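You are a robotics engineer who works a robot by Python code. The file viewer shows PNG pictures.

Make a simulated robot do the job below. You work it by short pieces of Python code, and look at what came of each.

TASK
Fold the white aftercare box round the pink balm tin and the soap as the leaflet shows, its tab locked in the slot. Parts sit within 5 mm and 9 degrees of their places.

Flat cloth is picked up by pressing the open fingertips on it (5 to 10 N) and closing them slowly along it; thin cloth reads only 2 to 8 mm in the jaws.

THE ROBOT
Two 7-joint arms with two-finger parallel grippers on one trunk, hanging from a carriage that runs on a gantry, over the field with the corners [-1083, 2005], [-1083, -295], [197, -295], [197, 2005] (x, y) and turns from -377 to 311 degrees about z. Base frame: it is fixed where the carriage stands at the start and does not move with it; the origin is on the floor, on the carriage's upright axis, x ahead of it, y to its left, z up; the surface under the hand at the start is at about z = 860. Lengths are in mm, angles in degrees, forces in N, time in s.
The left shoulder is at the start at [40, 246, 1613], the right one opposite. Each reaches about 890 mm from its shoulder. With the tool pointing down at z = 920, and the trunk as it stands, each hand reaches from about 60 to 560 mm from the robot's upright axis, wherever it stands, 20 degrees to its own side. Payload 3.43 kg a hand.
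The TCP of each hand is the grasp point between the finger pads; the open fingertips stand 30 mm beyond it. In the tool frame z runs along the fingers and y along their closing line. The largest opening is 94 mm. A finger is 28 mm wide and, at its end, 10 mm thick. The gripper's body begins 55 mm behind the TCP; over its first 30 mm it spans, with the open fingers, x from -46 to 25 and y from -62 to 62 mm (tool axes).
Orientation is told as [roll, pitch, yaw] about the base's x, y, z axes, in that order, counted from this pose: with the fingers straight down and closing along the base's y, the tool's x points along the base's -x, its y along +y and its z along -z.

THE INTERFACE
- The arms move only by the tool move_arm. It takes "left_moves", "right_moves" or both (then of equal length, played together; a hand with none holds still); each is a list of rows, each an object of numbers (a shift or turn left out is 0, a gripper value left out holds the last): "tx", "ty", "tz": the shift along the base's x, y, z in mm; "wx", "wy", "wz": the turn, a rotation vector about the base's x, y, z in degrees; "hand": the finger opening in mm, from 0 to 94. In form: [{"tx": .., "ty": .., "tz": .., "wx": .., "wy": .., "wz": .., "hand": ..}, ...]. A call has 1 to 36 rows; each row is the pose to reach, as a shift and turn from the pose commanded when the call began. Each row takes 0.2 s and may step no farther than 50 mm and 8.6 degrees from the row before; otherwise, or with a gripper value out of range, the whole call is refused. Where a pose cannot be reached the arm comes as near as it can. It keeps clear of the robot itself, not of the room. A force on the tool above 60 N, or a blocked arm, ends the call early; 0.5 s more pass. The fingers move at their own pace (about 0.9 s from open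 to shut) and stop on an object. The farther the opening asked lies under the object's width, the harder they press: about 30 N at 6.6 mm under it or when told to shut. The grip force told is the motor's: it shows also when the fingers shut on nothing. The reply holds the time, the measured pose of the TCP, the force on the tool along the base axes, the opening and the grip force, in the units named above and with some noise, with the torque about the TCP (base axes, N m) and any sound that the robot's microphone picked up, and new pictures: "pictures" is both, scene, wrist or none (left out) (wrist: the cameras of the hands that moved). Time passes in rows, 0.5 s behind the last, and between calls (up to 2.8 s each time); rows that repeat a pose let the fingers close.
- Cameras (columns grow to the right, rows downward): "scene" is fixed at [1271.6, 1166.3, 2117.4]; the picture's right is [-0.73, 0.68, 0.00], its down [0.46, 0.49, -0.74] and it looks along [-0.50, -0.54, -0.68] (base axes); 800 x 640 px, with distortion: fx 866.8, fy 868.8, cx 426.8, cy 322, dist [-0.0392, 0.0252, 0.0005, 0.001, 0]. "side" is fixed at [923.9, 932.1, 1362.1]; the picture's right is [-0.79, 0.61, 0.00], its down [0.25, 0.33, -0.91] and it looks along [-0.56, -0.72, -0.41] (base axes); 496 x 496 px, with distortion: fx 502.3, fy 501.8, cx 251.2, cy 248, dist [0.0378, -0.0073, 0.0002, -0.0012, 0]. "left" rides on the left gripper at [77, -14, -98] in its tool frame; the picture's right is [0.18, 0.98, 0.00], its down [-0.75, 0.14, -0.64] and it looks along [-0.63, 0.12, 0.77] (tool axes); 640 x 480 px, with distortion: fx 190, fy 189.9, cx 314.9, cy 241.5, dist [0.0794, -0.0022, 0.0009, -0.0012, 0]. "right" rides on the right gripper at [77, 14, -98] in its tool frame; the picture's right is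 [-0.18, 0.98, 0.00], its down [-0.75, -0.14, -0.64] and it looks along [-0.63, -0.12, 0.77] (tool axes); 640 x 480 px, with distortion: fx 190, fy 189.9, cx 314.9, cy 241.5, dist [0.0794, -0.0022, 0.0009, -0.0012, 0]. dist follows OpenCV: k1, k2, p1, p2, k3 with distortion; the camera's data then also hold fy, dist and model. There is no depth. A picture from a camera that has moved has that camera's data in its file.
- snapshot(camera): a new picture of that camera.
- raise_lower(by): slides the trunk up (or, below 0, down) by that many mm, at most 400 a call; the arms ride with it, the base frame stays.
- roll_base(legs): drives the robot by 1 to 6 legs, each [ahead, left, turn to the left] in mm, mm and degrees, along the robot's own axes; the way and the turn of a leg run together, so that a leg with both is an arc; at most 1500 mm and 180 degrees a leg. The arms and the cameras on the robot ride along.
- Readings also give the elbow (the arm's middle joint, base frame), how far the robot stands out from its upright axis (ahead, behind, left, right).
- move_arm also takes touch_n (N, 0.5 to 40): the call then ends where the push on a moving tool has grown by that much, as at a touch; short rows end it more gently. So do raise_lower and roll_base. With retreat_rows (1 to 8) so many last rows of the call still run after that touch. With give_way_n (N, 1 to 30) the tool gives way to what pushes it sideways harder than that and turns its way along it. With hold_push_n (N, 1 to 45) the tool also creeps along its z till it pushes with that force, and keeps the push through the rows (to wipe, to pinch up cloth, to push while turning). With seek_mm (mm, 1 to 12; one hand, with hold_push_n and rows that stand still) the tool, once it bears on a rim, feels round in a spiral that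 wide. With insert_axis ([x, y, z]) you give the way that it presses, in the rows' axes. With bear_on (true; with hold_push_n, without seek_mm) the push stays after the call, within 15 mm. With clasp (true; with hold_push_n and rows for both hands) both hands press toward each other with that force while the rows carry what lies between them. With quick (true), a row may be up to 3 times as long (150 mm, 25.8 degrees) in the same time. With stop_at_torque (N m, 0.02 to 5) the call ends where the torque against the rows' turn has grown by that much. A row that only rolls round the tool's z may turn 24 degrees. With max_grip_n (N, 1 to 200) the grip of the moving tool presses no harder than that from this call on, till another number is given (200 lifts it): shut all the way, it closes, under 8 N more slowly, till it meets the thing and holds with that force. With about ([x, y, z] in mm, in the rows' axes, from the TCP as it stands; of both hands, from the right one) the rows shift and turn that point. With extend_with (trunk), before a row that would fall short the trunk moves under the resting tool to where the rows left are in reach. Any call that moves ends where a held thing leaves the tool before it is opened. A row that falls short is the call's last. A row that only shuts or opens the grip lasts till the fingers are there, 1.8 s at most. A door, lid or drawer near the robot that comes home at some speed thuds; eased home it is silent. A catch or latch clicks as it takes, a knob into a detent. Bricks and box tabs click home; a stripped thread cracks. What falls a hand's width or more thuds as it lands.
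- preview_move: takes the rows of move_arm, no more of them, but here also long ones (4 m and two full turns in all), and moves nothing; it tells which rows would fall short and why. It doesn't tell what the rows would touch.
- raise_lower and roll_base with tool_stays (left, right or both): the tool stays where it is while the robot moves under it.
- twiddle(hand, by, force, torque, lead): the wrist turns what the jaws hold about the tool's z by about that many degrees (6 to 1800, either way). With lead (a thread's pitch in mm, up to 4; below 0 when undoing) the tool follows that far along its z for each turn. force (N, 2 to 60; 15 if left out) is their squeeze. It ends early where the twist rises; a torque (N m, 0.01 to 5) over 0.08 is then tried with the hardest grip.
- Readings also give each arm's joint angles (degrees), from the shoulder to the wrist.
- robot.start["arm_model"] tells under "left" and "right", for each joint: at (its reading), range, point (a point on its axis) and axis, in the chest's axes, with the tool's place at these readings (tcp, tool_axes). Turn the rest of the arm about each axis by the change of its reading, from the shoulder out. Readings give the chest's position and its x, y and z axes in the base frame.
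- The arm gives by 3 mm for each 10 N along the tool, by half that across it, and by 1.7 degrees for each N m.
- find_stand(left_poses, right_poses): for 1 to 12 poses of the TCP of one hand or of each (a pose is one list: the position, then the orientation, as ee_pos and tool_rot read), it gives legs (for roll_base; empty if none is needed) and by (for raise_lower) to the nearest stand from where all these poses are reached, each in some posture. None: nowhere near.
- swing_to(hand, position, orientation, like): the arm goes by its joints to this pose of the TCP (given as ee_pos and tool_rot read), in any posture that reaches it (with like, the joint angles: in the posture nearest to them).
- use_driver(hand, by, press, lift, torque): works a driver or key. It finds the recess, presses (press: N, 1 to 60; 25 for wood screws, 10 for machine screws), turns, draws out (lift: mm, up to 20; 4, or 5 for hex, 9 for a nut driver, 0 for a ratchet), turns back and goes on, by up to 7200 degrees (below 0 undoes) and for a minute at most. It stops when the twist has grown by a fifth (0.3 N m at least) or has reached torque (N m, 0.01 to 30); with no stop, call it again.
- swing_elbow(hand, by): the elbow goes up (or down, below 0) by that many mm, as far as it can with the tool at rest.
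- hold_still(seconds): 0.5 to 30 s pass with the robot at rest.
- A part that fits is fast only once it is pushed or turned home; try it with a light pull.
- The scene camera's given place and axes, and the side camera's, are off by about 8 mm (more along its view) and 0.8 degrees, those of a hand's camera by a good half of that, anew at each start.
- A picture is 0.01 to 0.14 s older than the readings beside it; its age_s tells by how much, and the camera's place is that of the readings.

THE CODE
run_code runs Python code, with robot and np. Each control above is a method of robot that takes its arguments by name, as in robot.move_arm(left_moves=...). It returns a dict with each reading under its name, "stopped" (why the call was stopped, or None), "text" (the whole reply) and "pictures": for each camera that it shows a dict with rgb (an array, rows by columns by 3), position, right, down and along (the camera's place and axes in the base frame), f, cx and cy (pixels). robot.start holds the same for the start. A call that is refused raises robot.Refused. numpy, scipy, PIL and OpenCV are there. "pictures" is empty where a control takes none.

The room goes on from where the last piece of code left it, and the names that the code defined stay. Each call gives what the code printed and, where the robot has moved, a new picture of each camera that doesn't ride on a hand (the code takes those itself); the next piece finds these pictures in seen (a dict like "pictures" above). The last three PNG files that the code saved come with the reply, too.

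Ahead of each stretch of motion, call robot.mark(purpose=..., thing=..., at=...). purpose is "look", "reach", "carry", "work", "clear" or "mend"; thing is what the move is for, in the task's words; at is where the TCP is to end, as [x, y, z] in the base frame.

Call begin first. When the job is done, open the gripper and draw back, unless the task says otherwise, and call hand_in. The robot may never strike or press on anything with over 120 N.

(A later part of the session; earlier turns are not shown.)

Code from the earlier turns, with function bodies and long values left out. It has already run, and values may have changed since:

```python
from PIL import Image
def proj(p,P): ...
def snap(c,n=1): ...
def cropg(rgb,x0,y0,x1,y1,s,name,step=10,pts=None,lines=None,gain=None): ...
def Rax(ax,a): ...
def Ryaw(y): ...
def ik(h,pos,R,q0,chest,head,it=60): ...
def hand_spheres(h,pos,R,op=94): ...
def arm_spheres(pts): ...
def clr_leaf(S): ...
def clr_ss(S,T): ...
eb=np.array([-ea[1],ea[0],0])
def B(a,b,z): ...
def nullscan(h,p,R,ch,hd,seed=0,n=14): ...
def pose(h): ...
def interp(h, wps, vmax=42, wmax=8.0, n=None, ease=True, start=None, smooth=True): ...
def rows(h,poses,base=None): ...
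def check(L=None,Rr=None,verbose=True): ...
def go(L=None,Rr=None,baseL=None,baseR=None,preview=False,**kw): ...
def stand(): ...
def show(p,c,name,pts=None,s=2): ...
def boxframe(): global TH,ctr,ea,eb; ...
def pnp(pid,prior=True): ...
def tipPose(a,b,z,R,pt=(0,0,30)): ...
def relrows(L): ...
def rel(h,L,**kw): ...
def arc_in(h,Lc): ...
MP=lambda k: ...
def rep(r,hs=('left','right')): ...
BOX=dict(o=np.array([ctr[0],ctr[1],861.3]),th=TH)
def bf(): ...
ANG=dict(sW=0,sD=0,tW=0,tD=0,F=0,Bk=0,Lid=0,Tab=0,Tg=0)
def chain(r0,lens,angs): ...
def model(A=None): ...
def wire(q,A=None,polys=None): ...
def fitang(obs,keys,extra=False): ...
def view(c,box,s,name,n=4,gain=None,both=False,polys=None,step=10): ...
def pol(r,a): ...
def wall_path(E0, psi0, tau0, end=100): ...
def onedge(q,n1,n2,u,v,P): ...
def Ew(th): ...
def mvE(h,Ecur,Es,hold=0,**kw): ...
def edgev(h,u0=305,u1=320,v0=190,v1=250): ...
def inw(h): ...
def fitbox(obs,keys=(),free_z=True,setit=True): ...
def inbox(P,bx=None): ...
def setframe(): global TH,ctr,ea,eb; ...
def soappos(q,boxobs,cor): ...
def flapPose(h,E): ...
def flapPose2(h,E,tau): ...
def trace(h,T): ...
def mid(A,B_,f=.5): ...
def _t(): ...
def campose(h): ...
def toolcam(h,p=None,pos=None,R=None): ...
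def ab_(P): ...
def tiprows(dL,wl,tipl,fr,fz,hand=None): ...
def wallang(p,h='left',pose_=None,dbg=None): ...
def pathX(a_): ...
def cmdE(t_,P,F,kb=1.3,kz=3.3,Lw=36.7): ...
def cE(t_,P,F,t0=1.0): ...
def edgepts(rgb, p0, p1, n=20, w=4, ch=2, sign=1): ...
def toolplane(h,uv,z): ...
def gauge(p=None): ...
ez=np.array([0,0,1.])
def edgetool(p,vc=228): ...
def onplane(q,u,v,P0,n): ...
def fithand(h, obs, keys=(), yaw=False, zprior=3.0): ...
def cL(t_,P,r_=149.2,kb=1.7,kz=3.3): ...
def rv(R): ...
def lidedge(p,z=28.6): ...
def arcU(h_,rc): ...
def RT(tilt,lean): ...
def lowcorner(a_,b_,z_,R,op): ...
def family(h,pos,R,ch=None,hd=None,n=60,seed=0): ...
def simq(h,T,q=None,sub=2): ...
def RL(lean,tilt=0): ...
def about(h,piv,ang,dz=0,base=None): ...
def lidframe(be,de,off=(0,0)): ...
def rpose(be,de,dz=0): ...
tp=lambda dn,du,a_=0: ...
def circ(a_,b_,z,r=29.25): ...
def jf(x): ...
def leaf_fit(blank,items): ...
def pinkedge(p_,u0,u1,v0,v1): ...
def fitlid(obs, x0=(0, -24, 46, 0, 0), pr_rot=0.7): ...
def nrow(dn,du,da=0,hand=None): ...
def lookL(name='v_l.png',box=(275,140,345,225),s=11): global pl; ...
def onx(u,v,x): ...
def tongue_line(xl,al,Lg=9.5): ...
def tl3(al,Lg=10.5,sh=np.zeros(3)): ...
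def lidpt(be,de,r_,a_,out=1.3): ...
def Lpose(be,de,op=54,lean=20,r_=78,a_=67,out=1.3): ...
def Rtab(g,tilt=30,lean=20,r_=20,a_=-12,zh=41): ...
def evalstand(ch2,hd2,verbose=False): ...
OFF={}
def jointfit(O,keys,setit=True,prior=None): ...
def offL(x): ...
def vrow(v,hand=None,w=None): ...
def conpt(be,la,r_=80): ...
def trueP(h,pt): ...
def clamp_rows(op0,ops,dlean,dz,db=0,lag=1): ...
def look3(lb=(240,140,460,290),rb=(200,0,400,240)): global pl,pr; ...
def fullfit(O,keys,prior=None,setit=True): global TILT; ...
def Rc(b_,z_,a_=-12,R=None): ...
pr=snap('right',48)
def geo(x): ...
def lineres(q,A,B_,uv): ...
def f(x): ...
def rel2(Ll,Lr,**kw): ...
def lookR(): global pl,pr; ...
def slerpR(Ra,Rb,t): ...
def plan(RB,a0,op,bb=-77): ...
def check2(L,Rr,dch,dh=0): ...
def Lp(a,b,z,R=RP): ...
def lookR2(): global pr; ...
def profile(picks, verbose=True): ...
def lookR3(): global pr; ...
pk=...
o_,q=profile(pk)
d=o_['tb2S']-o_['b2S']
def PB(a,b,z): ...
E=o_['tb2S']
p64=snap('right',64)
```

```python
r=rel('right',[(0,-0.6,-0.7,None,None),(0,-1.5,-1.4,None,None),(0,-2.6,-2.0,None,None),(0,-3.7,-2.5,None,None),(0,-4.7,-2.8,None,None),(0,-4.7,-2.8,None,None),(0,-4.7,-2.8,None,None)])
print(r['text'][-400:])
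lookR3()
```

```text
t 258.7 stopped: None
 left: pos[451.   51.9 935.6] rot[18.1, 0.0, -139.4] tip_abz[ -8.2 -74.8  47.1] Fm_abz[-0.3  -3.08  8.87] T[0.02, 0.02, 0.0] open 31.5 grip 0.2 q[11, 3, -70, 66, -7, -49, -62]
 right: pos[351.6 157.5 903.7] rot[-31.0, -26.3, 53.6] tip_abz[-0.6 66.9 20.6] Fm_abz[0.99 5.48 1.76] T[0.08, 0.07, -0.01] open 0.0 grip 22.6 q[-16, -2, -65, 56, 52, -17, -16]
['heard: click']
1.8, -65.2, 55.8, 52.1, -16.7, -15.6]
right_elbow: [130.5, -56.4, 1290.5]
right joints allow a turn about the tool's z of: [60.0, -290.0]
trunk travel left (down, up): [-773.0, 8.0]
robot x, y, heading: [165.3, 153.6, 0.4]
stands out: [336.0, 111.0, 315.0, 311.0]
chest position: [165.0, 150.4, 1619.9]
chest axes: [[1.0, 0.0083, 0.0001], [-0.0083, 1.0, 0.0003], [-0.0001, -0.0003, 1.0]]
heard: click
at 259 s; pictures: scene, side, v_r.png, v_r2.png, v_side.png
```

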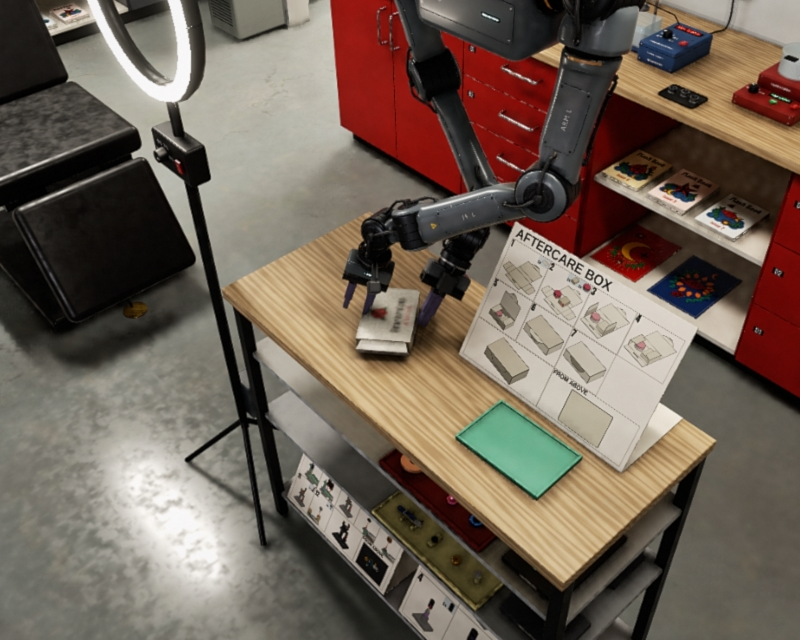

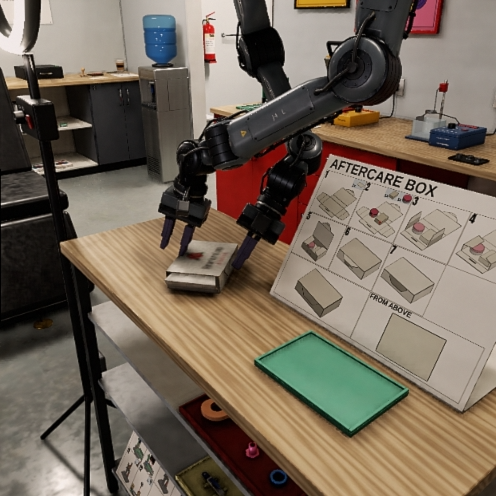

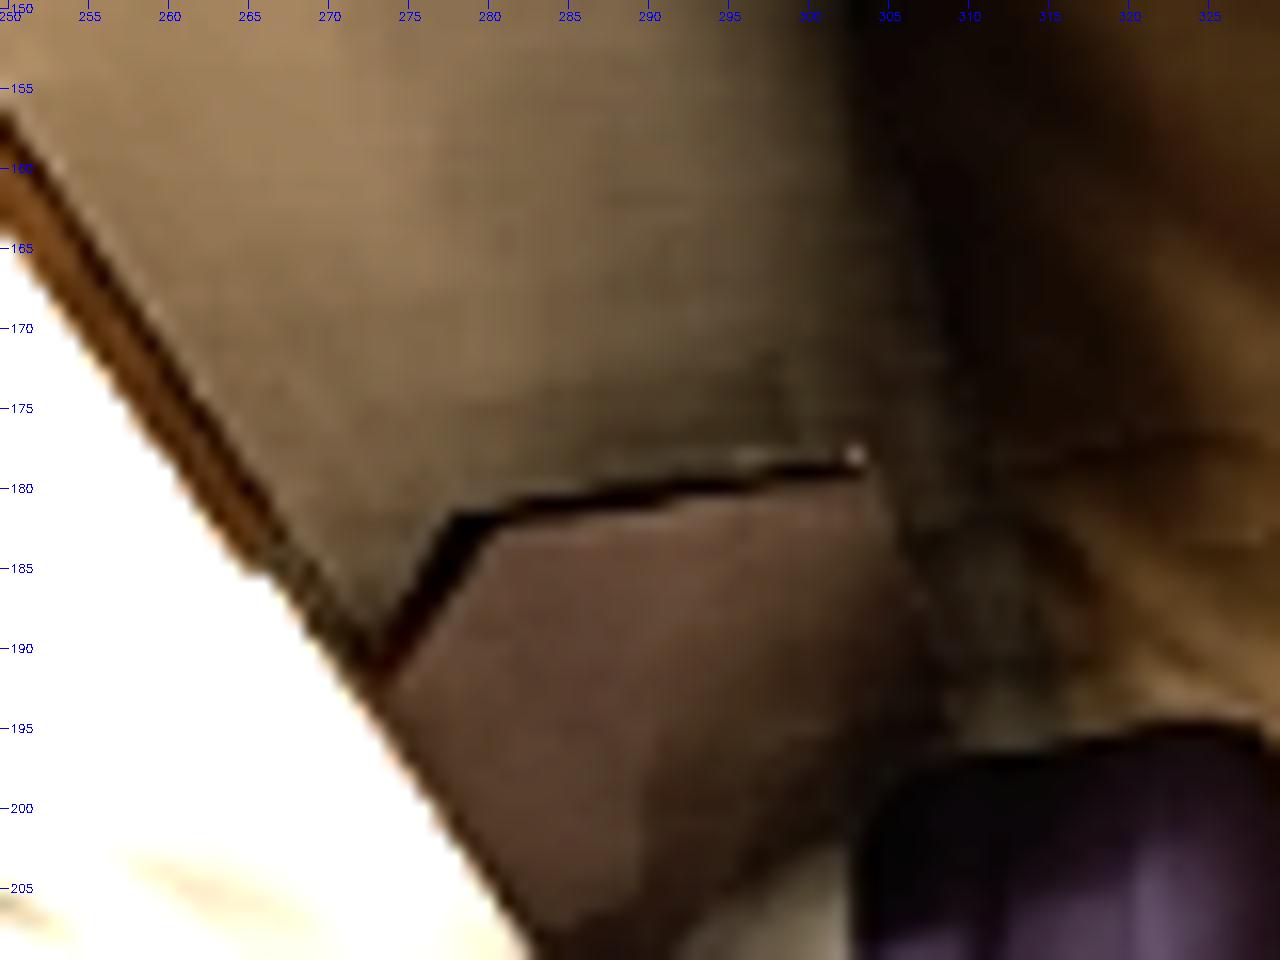

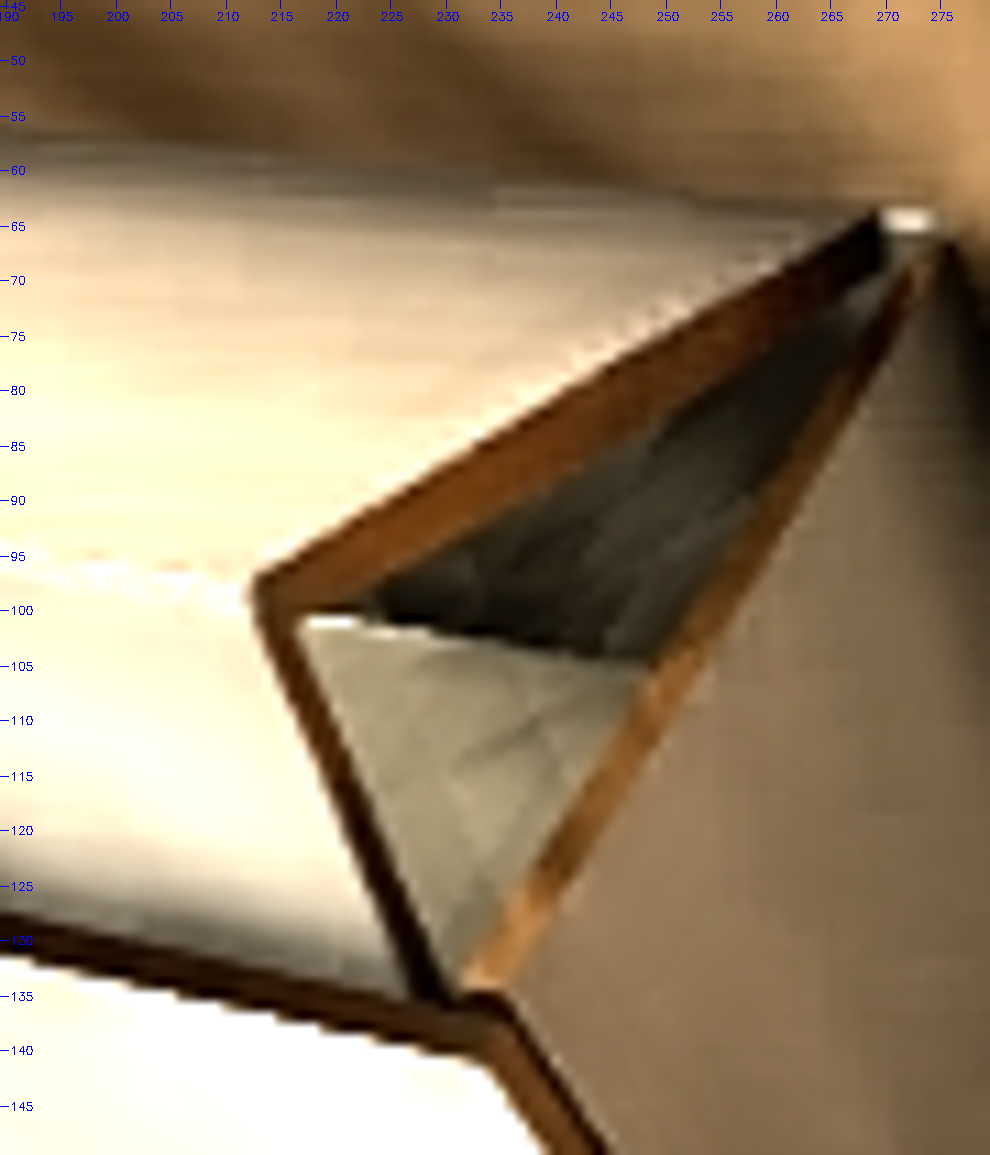

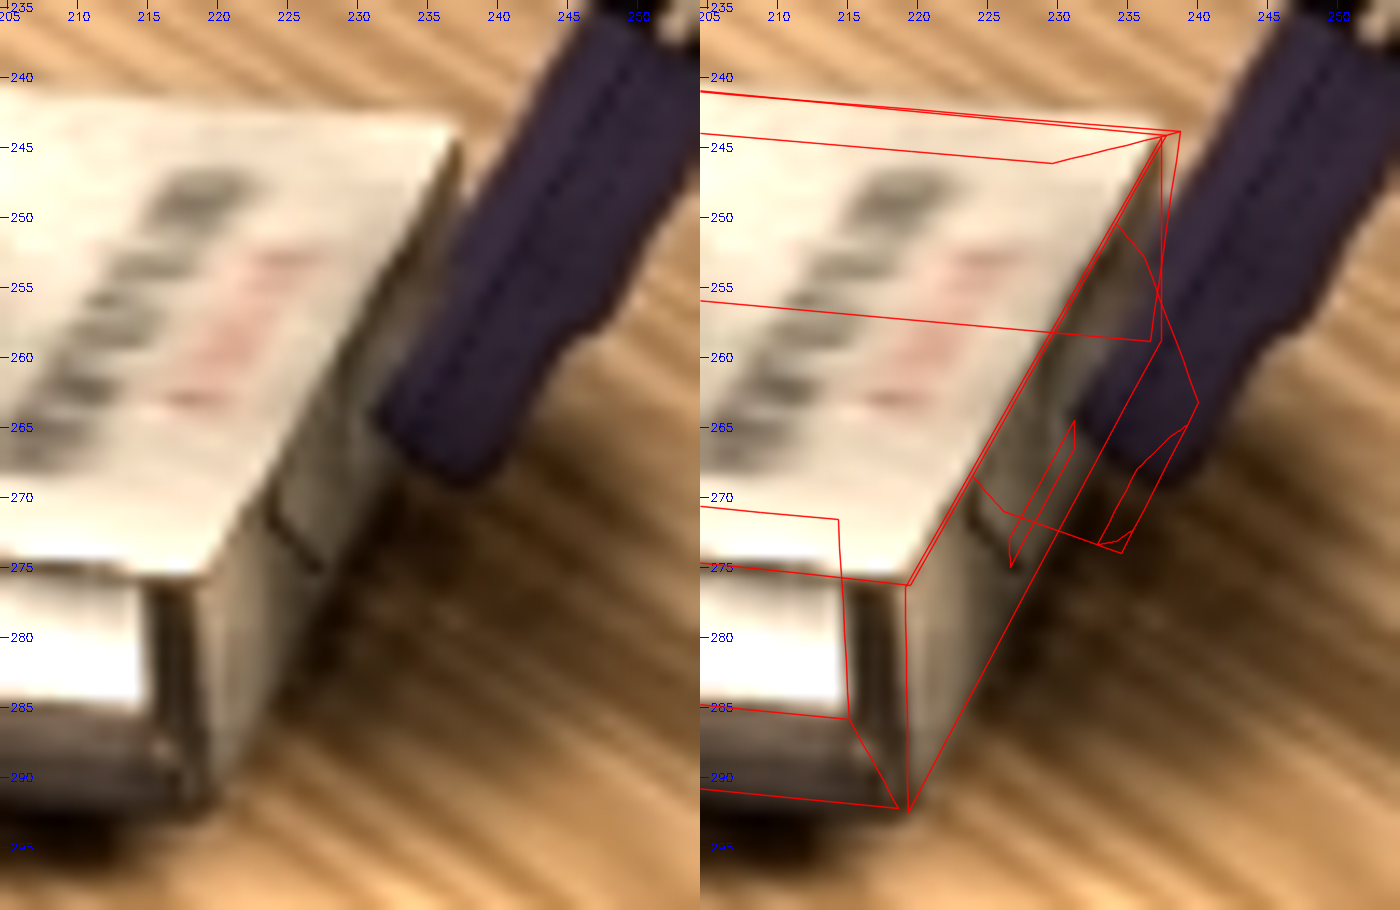

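```python
pk=dict(f0S=(274.3,67,-80),f1S=(234,134.5,-80),b2S=(234,138.7,-80),tb0S=(273,192,-45),tb1S=(278.5,182,-45),tb2S=(302.7,178.7,-26))
o_,q=profile(pk)
d=o_['tb2S']-o_['b2S']; print('alpha',np.degrees(np.arctan2(-d[1],d[0])),np.linalg.norm(d))
pl=snap('left',8); Image.fromarray(cropg(pl['rgb'],0,0,420,300,3,None,step=20)).save('v_l.png')
Image.fromarray(cropg(pr['rgb'],0,0,400,260,3,None,step=20,gain=(0,200))).save('v_r.png')
view('side',(155,225,265,305),10,'v_side.png',n=16,step=5)
```

```text
cam [-128.   115.8   83.3] {'f0S': [54.4, 2.8], 'f1S': [54.2, 39.1], 'b2S': [55.2, 40.9], 'tb0S': [55.1, 39.6], 'tb1S': [55.3, 32.8], 'tb2S': [57.2, 14.5]}
alpha 85.64244897881228 26.47944922646648
at 259 s; pictures: v_l.png, v_r.png, v_side.png
```

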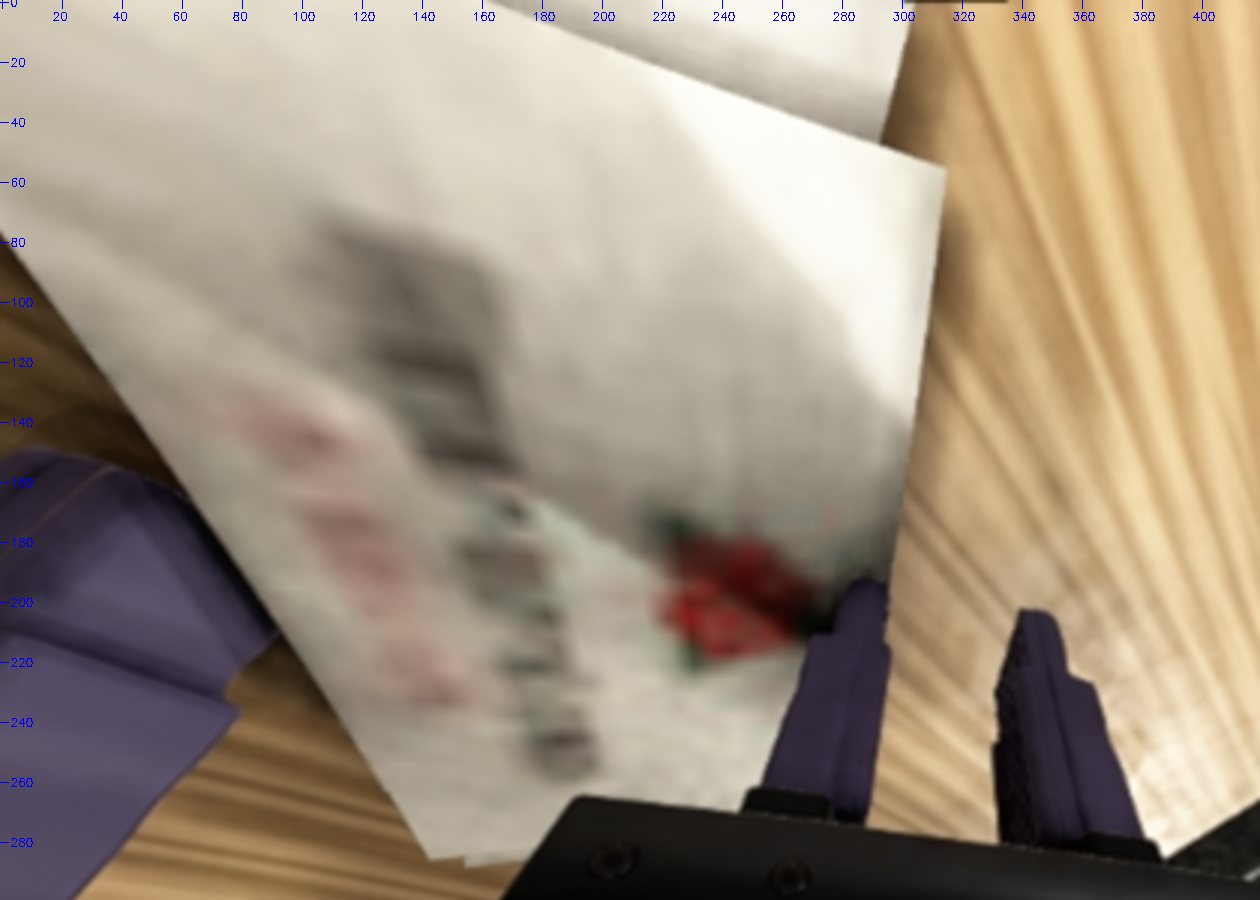

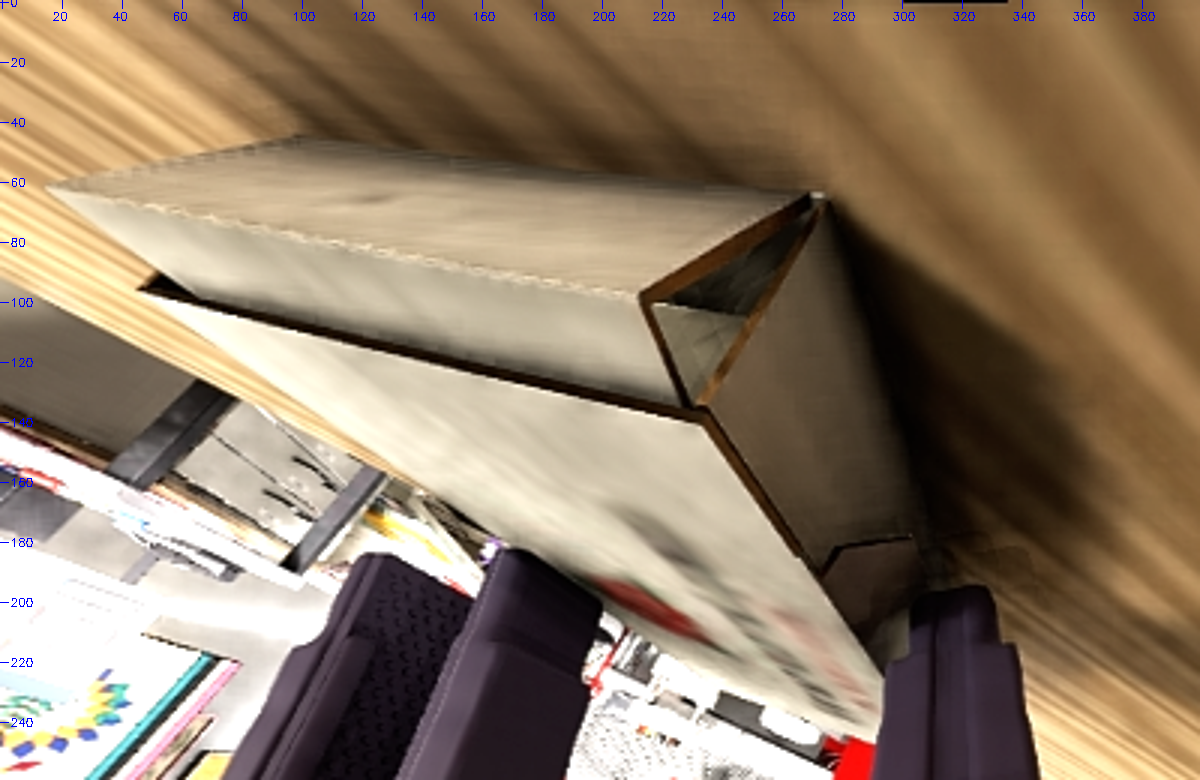

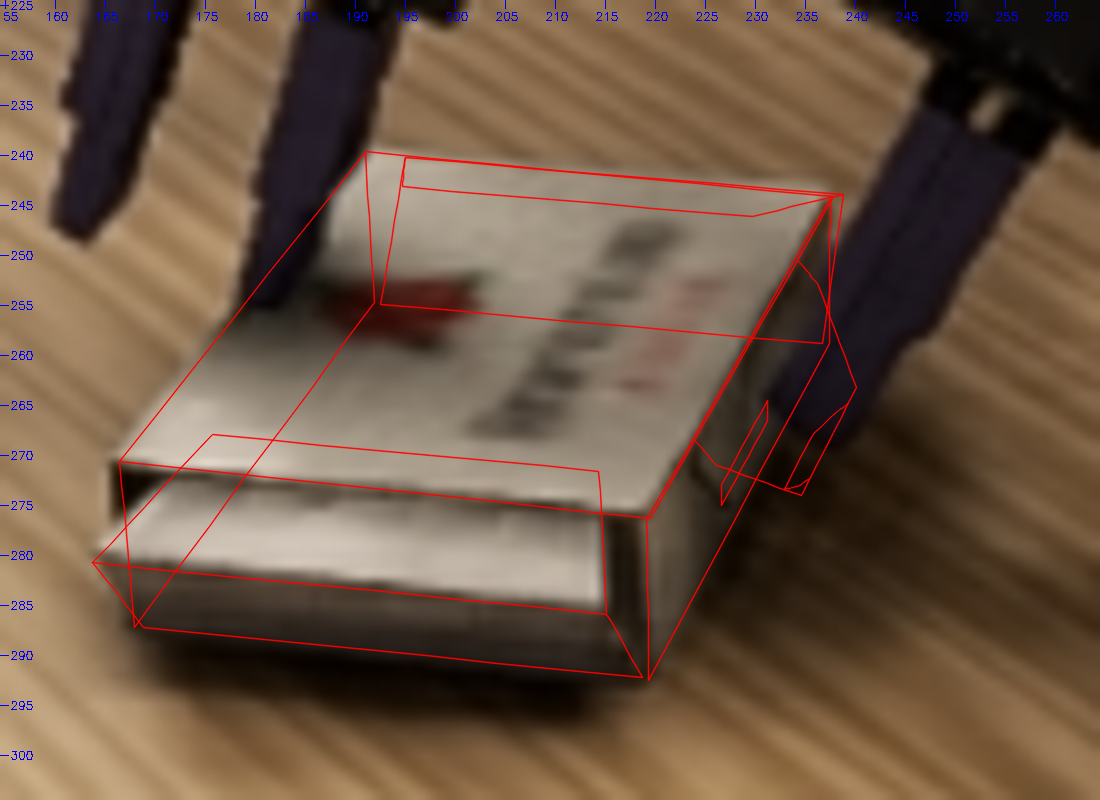

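```python
robot.mark(purpose='work',thing='press the tab home in the slot',at=(pose('right')[0]-1.6*eb).round().tolist())
r=rel('right',[(0,-0.8,0.1,None,None),(0,-1.6,0.2,None,None),(0,-1.6,0.2,None,None)])
pr=snap('right',16); im1=cropg(pr['rgb'],250,150,330,210,10,None,step=5,gain=(0,110))
robot.mark(purpose='clear',thing='ease off the locked tab',at=(pose('right')[0]+7*eb).round().tolist())
r=rel('right',[(0,1,0.3,None,None),(0,2.5,0.5,None,None),(0,4.5,0.7,None,None),(0,7,1.0,None,None)])
lookR3()
Image.fromarray(np.vstack([im1,cropg(pr['rgb'],250,150,330,210,10,None,step=5,gain=(0,110))])).save('v_r.png')
```

```text
t 259.4 stopped: None
 left: pos[451.   51.8 935.6] rot[18.1, 0.0, -139.4] tip_abz[ -8.3 -74.9  47.1] F_abz[ 0.24 -4.02  8.3 ] T[0.01, 0.0, -0.01] open 31.6 grip 0.1 q[11, 3, -70, 66, -7, -49, -62]
 right: pos[352.5 156.7 903.5] rot[-30.8, -26.3, 53.6] tip_abz[-0.4 65.8 20.4] F_abz[ 0.3   5.27 -0.4 ] T[0.1, 0.11, 0.0] open 0.0 grip 23.0 q[-16, -2, -65, 56, 52, -17, -16]
t 260.8 stopped: None
 left: pos[451.1  51.7 935.6] rot[18.0, 0.0, -139.5] tip_abz[ -8.3 -75.   47.1] F_abz[-0.12 -2.14  9.9 ] T[0.06, 0.01, 0.01] open 31.9 grip 0.1 q[11, 3, -70, 66, -7, -49, -62]
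 right: pos[350.2 158.6 905.5] rot[-31.5, -26.2, 53.7] tip_abz[-1.  68.4 22.5] F_abz[ 0.06  0.08 -0.3 ] T[0.03, -0.03, -0.01] open 0.0 grip 22.8 q[-16, -2, -65, 55, 53, -16, -16]
at 261 s; pictures: scene, side, v_r2.png, v_side.png, v_r.png
```

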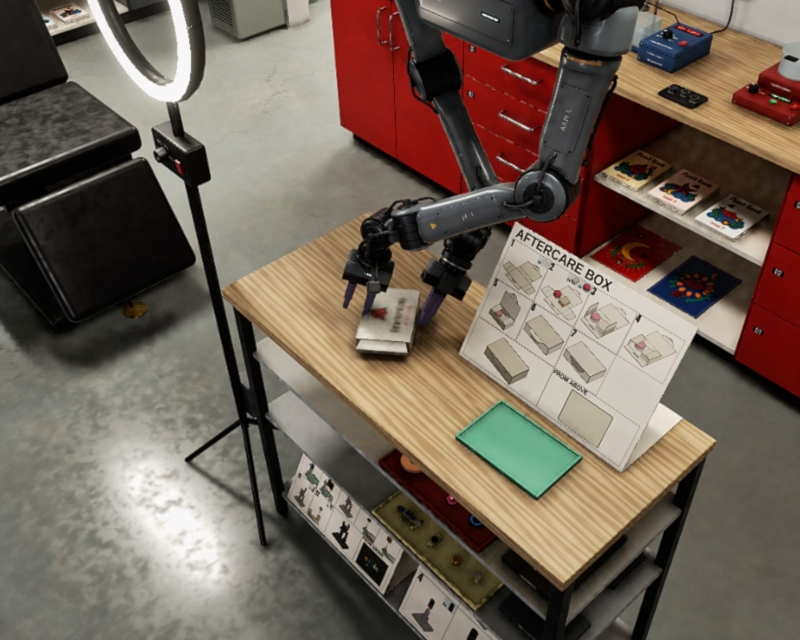

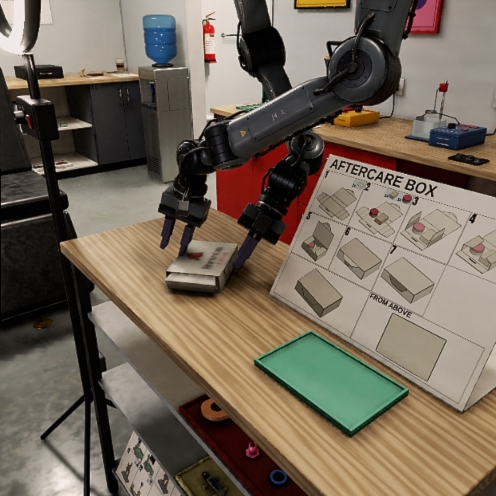

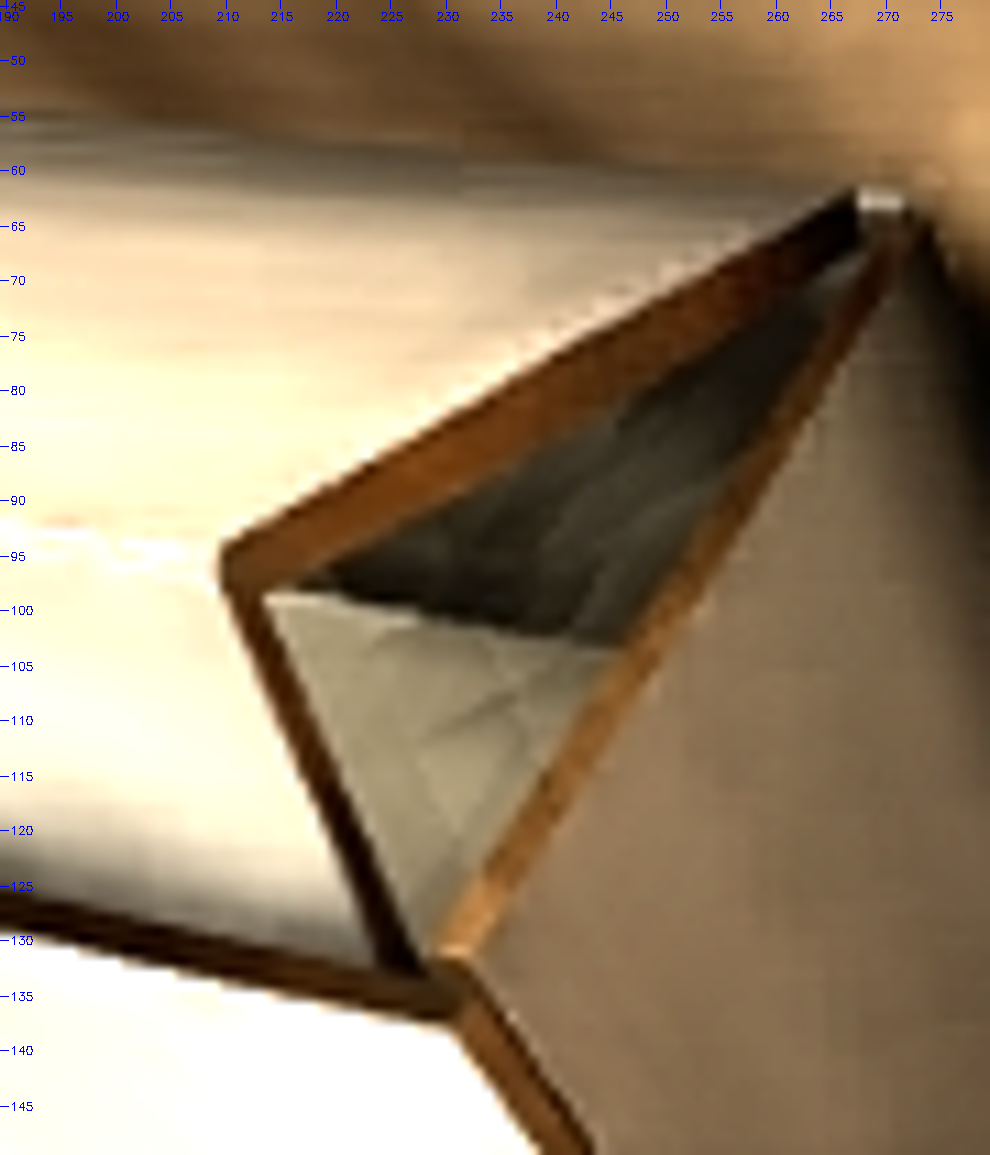

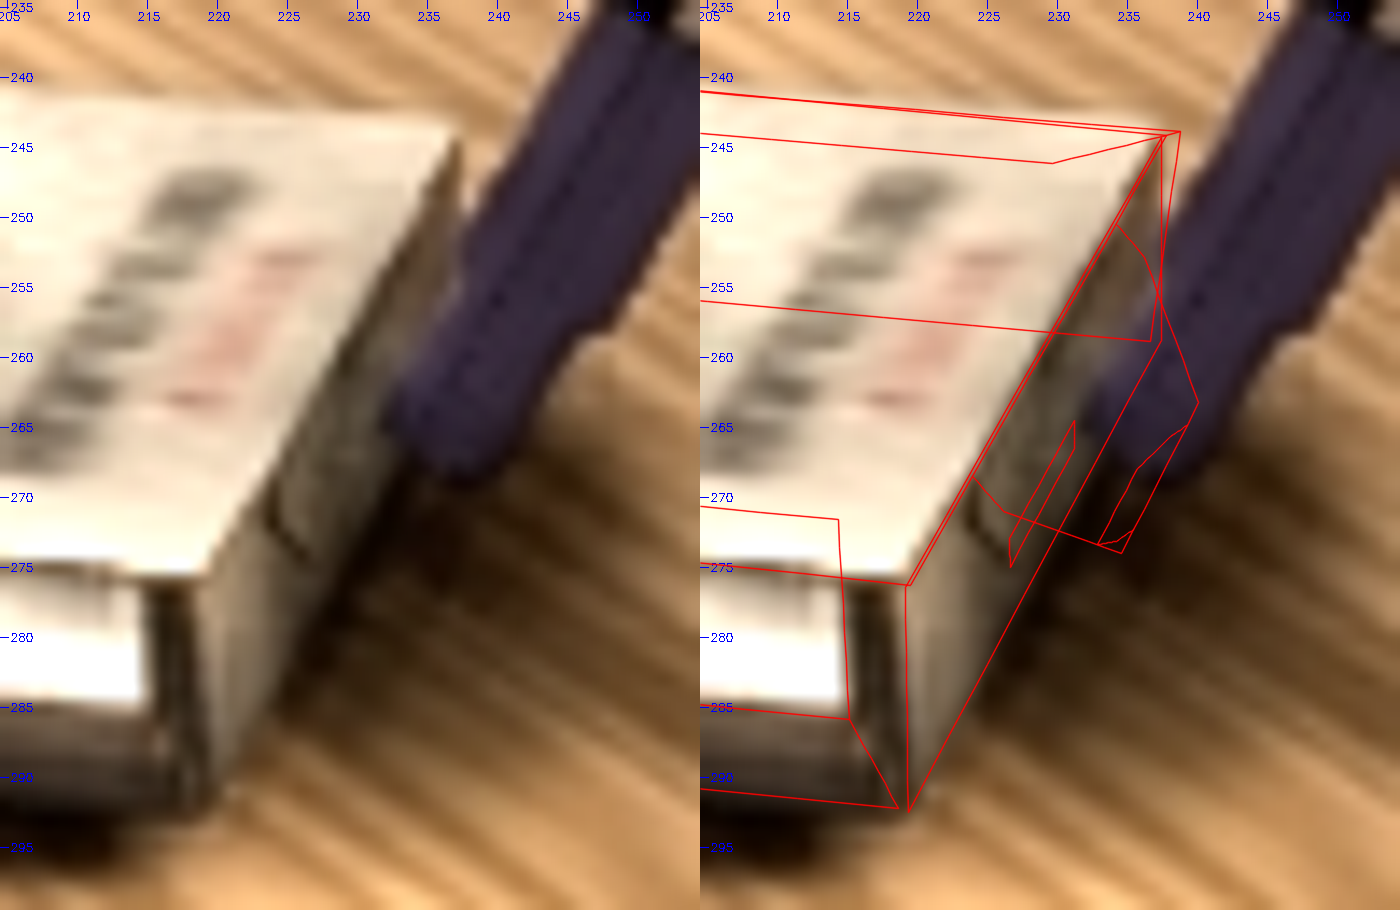

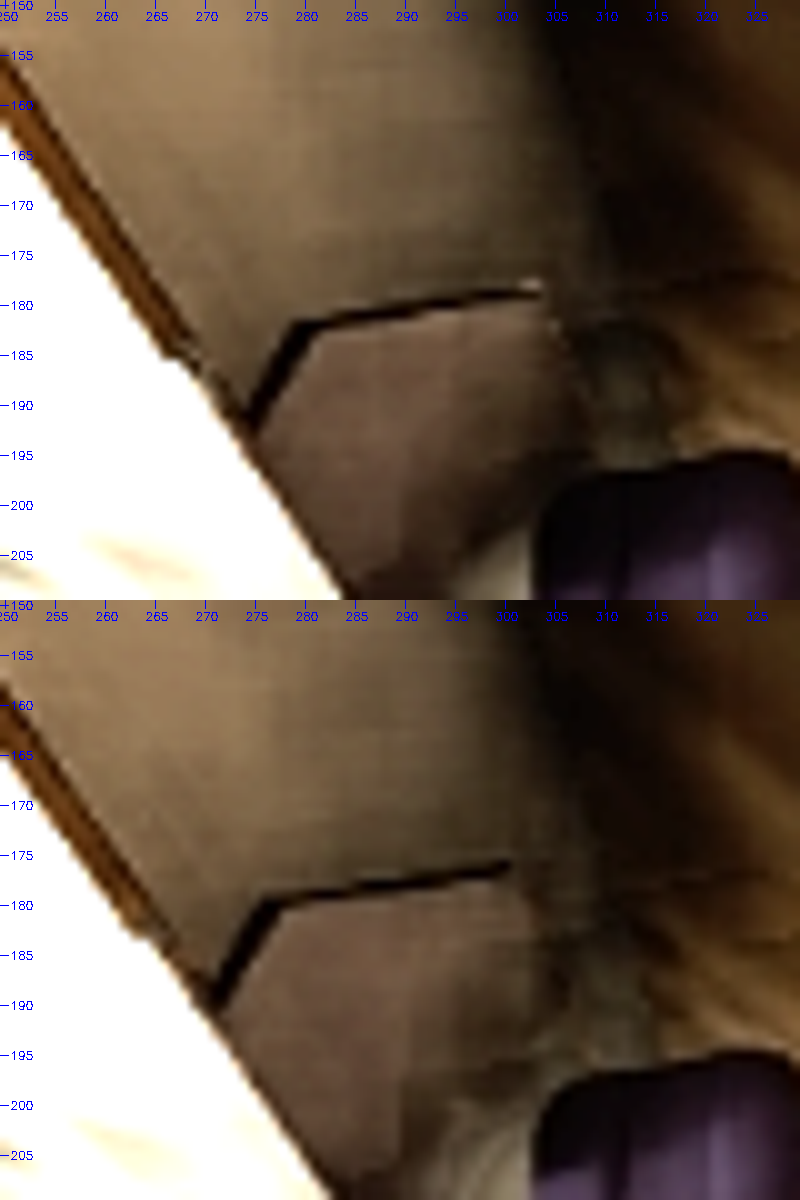

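```python
ANG.update(Tab=88,F=90,Bk=89.5,Lid=90.5,sW=57,tW=53)
pr=snap('right',16); Image.fromarray(cropg(pr['rgb'],0,20,320,200,4.5,None,step=10,gain=(0,220))).save('v_r.png')
view('side',(155,225,265,305),11,'v_side.png',n=24,step=5,polys=[])
view('scene',(345,275,435,365),11,'v_sc.png',n=24,step=5,polys=[])
```

```text
at 261 s; pictures: v_r.png, v_side.png, v_sc.png
```

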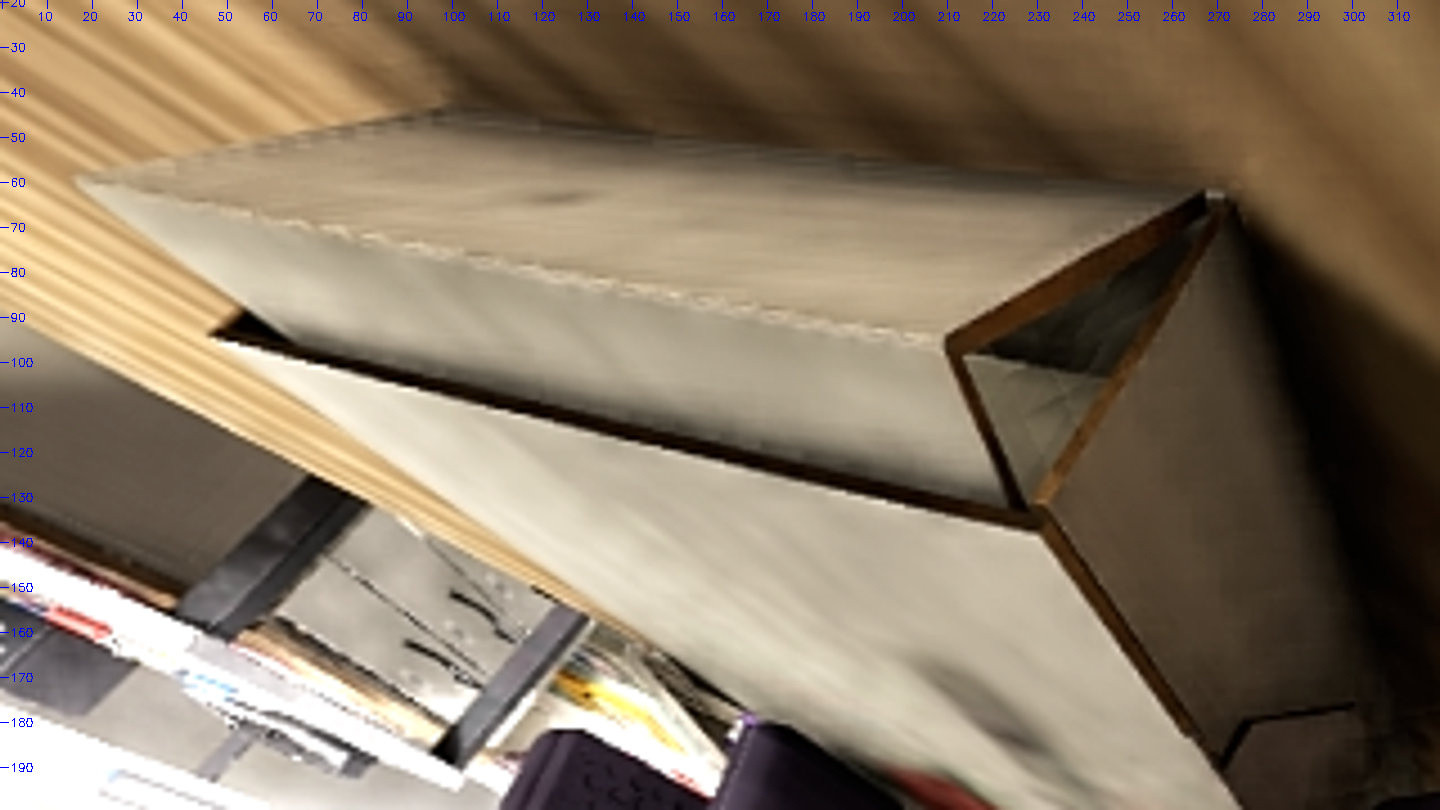

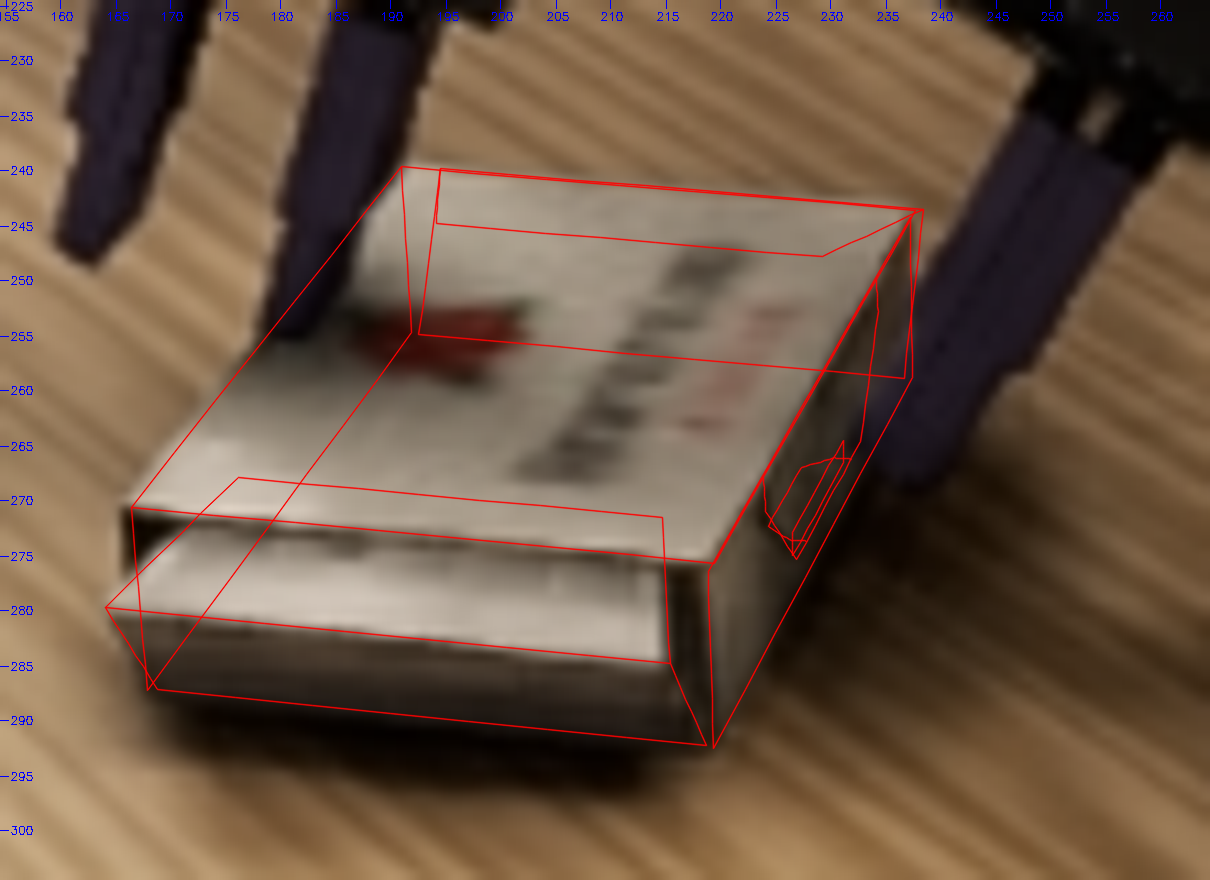

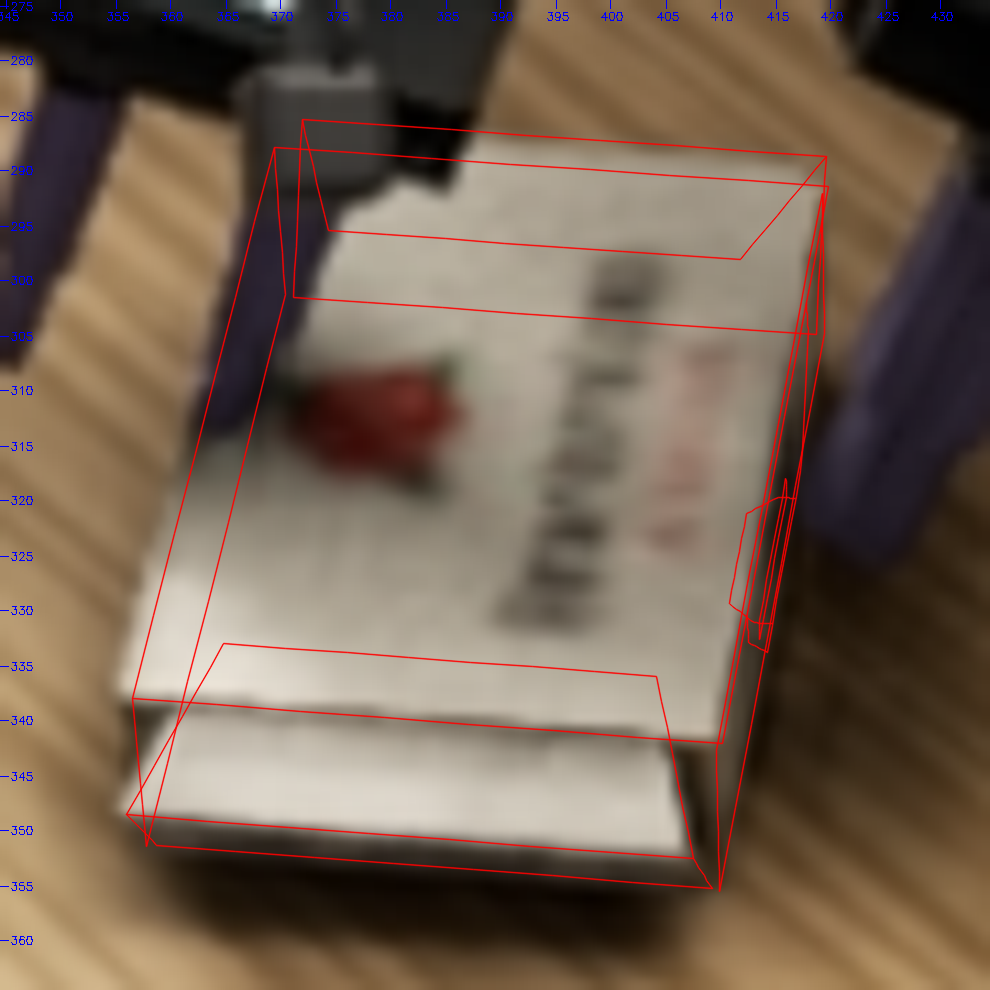

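```python
O={'right':[('f0S',271.7,65),('f1S',230.7,131.3),('b2S',230.7,135.7),('s1F',211.5,96),('s0F',267,64.3),('s1B',18,60),('b1S',47,93.5),('s0B',101,43),('tb2S',300.3,176),('tb1S',276,180)],
'side':[('b1T',165.7,270.7),('b2T',218.8,275.7),('t1B',164,279.7),('t1F',215,284.8),('f0T',219.5,292.5),('b1S',191,239.5)],
'scene':[('b1T',355.3,338),('b2T',409.5,342),('t1B',355.5,348.5),('t1F',407.3,352.7)]}
sv=(dict(ANG),{k:v.copy() for k,v in OFF.items()},dict(BOX))
P=fullfit(O,['sW','tW','F','Bk','Lid','Tab'],prior={'Tab':3},setit=False)
print(inbox(pose('right')[0]))
```

```text
{'sW': (72.1, 0.3), 'tW': (53.6, 1.1), 'F': (90.4, 0.7), 'Bk': (89.2, 0.5), 'Lid': (90.6, 0.6), 'Tab': (85.3, 1.4)} box a,b,yaw,z,rot_a,rot_b [ 0.3 -0.4 -0.3  0.5  0.1  0.4]
corner lift {'f0S': np.float64(1.1), 'f0T': np.float64(0.1), 'b0S': np.float64(1.0), 'b0T': np.float64(-0.0)}
right offset [ 0.8  3.2  3.1  0.3 -0.1  0.3]
res [-2.5  1.9  2.5] rms 0.73
in base frame: {'f1T': [54.3, 38.0], 'b2T': [55.6, 40.2], 'b1T': [-55.4, 39.8], 'tb2T': [58.0, 13.3], 'tg2T': [49.0, 12.5]}
[-15.52580521  81.10786094  44.2       ]
at 261 s; pictures: none, as the robot has not moved
```

```python
oR=np.array([0.4,2.0,1.8]); EE=(-14,0,30)
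RS=RT(8,0)
def Rp(a,b,z,R=RS): return tipPose(a-oR[0],b-oR[1],z-oR[2],R,EE)
pR,RRn=pose('right'); print('E now',trueP('right',EE))
R1=slerpR(RRn,RS,.12); R2=slerpR(RRn,RS,.45); R3=slerpR(RRn,RS,.8)
wps=[(Rp(-12,78,31,R1),R1,None),(Rp(-78,80,30,R2),R2,None),(Rp(-104,52,28,R3),R3,None),(Rp(-102,14,26),RS,None),(Rp(-95,8,25.5),RS,None)]
TR=interp('right',wps,vmax=34)
check(None,TR)
def fingerpts(p,R,op=0):
    return np.array([p+R@np.array([x,y*(op/2+t),z]) for x in(-14,0,14) for y in(-1,1) for t,z in((0,30),(10,30),(10,19),(16,8),(16,-10))])
def boxdist(q,aS=-92,aT=102):
    lo=np.array([aS,-56,0]); hi=np.array([aT,58,41]); d=np.maximum(np.maximum(lo-q,q-hi),0); return np.linalg.norm(d,axis=1).min()
for p,R,hd in TR:
    q=inbox(fingerpts(p,R))+[0,0,1.3]+oR; print('dist %.1f zmin %.0f'%(boxdist(q),q[:,2].min()),(inbox(p+R@np.array(EE))+[0,0,1.3]+oR).round(0))
check(None,TR+[(Rp(-78,8,28),RS,None)])
```

```text
E now [12.20425948 74.73362872 31.904105  ]
rows 8 clear leafL/leafR/arms [96. 71. 27.] ikerr 0.1 margin 23 q {'left': [11.0, 3.0, -70.0, 65.0, -7.0, -49.0, -62.0], 'right': [-25.0, 18.0, -40.0, 89.0, 5.0, -51.0, -1.0]}
dist 4.6 zmin 15 [-4. 77. 31.]
dist 10.6 zmin 16 [-36.  82.  31.]
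dist 13.7 zmin 18 [-68.  84.  30.]
dist 5.2 zmin 19 [-85.  73.  29.]
dist 7.4 zmin 21 [-100.   57.   28.]
dist 16.2 zmin 22 [-108.   35.   27.]
dist 10.4 zmin 22 [-102.   14.   26.]
dist 3.0 zmin 22 [-95.   8.  26.]
rows 9 clear leafL/leafR/arms [96. 71. 14.] ikerr 0.1 margin 23 q {'left': [11.0, 3.0, -70.0, 65.0, -7.0, -49.0, -62.0], 'right': [-23.0, 17.0, -40.0, 89.0, 5.0, -53.0, -1.0]}
at 261 s; pictures: none, as the robot has not moved
```

```python
RS=RT(9,0)
R1=slerpR(RRn,RS,.12); R2=slerpR(RRn,RS,.45); R3=slerpR(RRn,RS,.8)
wps=[(Rp(-12,79,31,R1),R1,None),(Rp(-84,86,30,R2),R2,None),(Rp(-110,58,28,R3),R3,None),(Rp(-104,26,26,RS),RS,None),(Rp(-96,18,25.5,RS),RS,None)]
TR=interp('right',wps,vmax=30)
print([round(boxdist(inbox(fingerpts(p,R))+[0,0,1.3]+oR),1) for p,R,hd in TR])
mn=check(None,TR+[(Rp(-78,18,28,RS),RS,None)])
if mn.min()>15:
    robot.mark(purpose='reach',thing='soap-side wall of the box',at=TR[-1][0].round().tolist())
    r=go(None,TR); rep(r,['left'])
    print(trueP('right',EE))
    pr=snap('right',16); Image.fromarray(cropg(pr['rgb'],170,120,450,290,5,None,step=10,gain=(0,220))).save('v_r.png')
    view('side',(155,215,265,305),10,'v_side.png',n=16,step=5)
```

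```text
[np.float64(5.1), np.float64(12.8), np.float64(19.5), np.float64(15.4), np.float64(12.0), np.float64(19.5), np.float64(11.0), np.float64(4.0)]
rows 9 clear leafL/leafR/arms [96. 70. 21.] ikerr 0.0 margin 23 q {'left': [11.0, 3.0, -70.0, 65.0, -7.0, -49.0, -62.0], 'right': [-23.0, 17.0, -42.0, 89.0, 6.0, -51.0, -1.0]}
t 263.2 stopped: None
 right: pos[318.7  46.4 909.5] rot[0.0, -9.0, 40.5] tip_abz[-107.7   16.3   19.9] F_abz[-0.11  0.49 -0.3 ] T[0.0, 0.02, 0.02] open 0.0 grip 22.7 q[-24, 18, -42, 88, 6, -49, -1]
["right joints allow a turn about the tool's z of: [80.0, -290.0]"]
t 263.2 stopped: None
 left: pos[451.   51.8 935.6] rot[18.0, 0.0, -139.5] tip_abz[ -8.3 -74.8  47.1] F_abz[-0.4  -1.24 10.2 ] T[0.05, 0.05, -0.01] open 31.9 grip 0.1 q[11, 3, -70, 66, -7, -49, -62]
[-92.91585243  19.7022984   25.21751787]
at 263 s; pictures: scene, side, v_r.png, v_side.png
```

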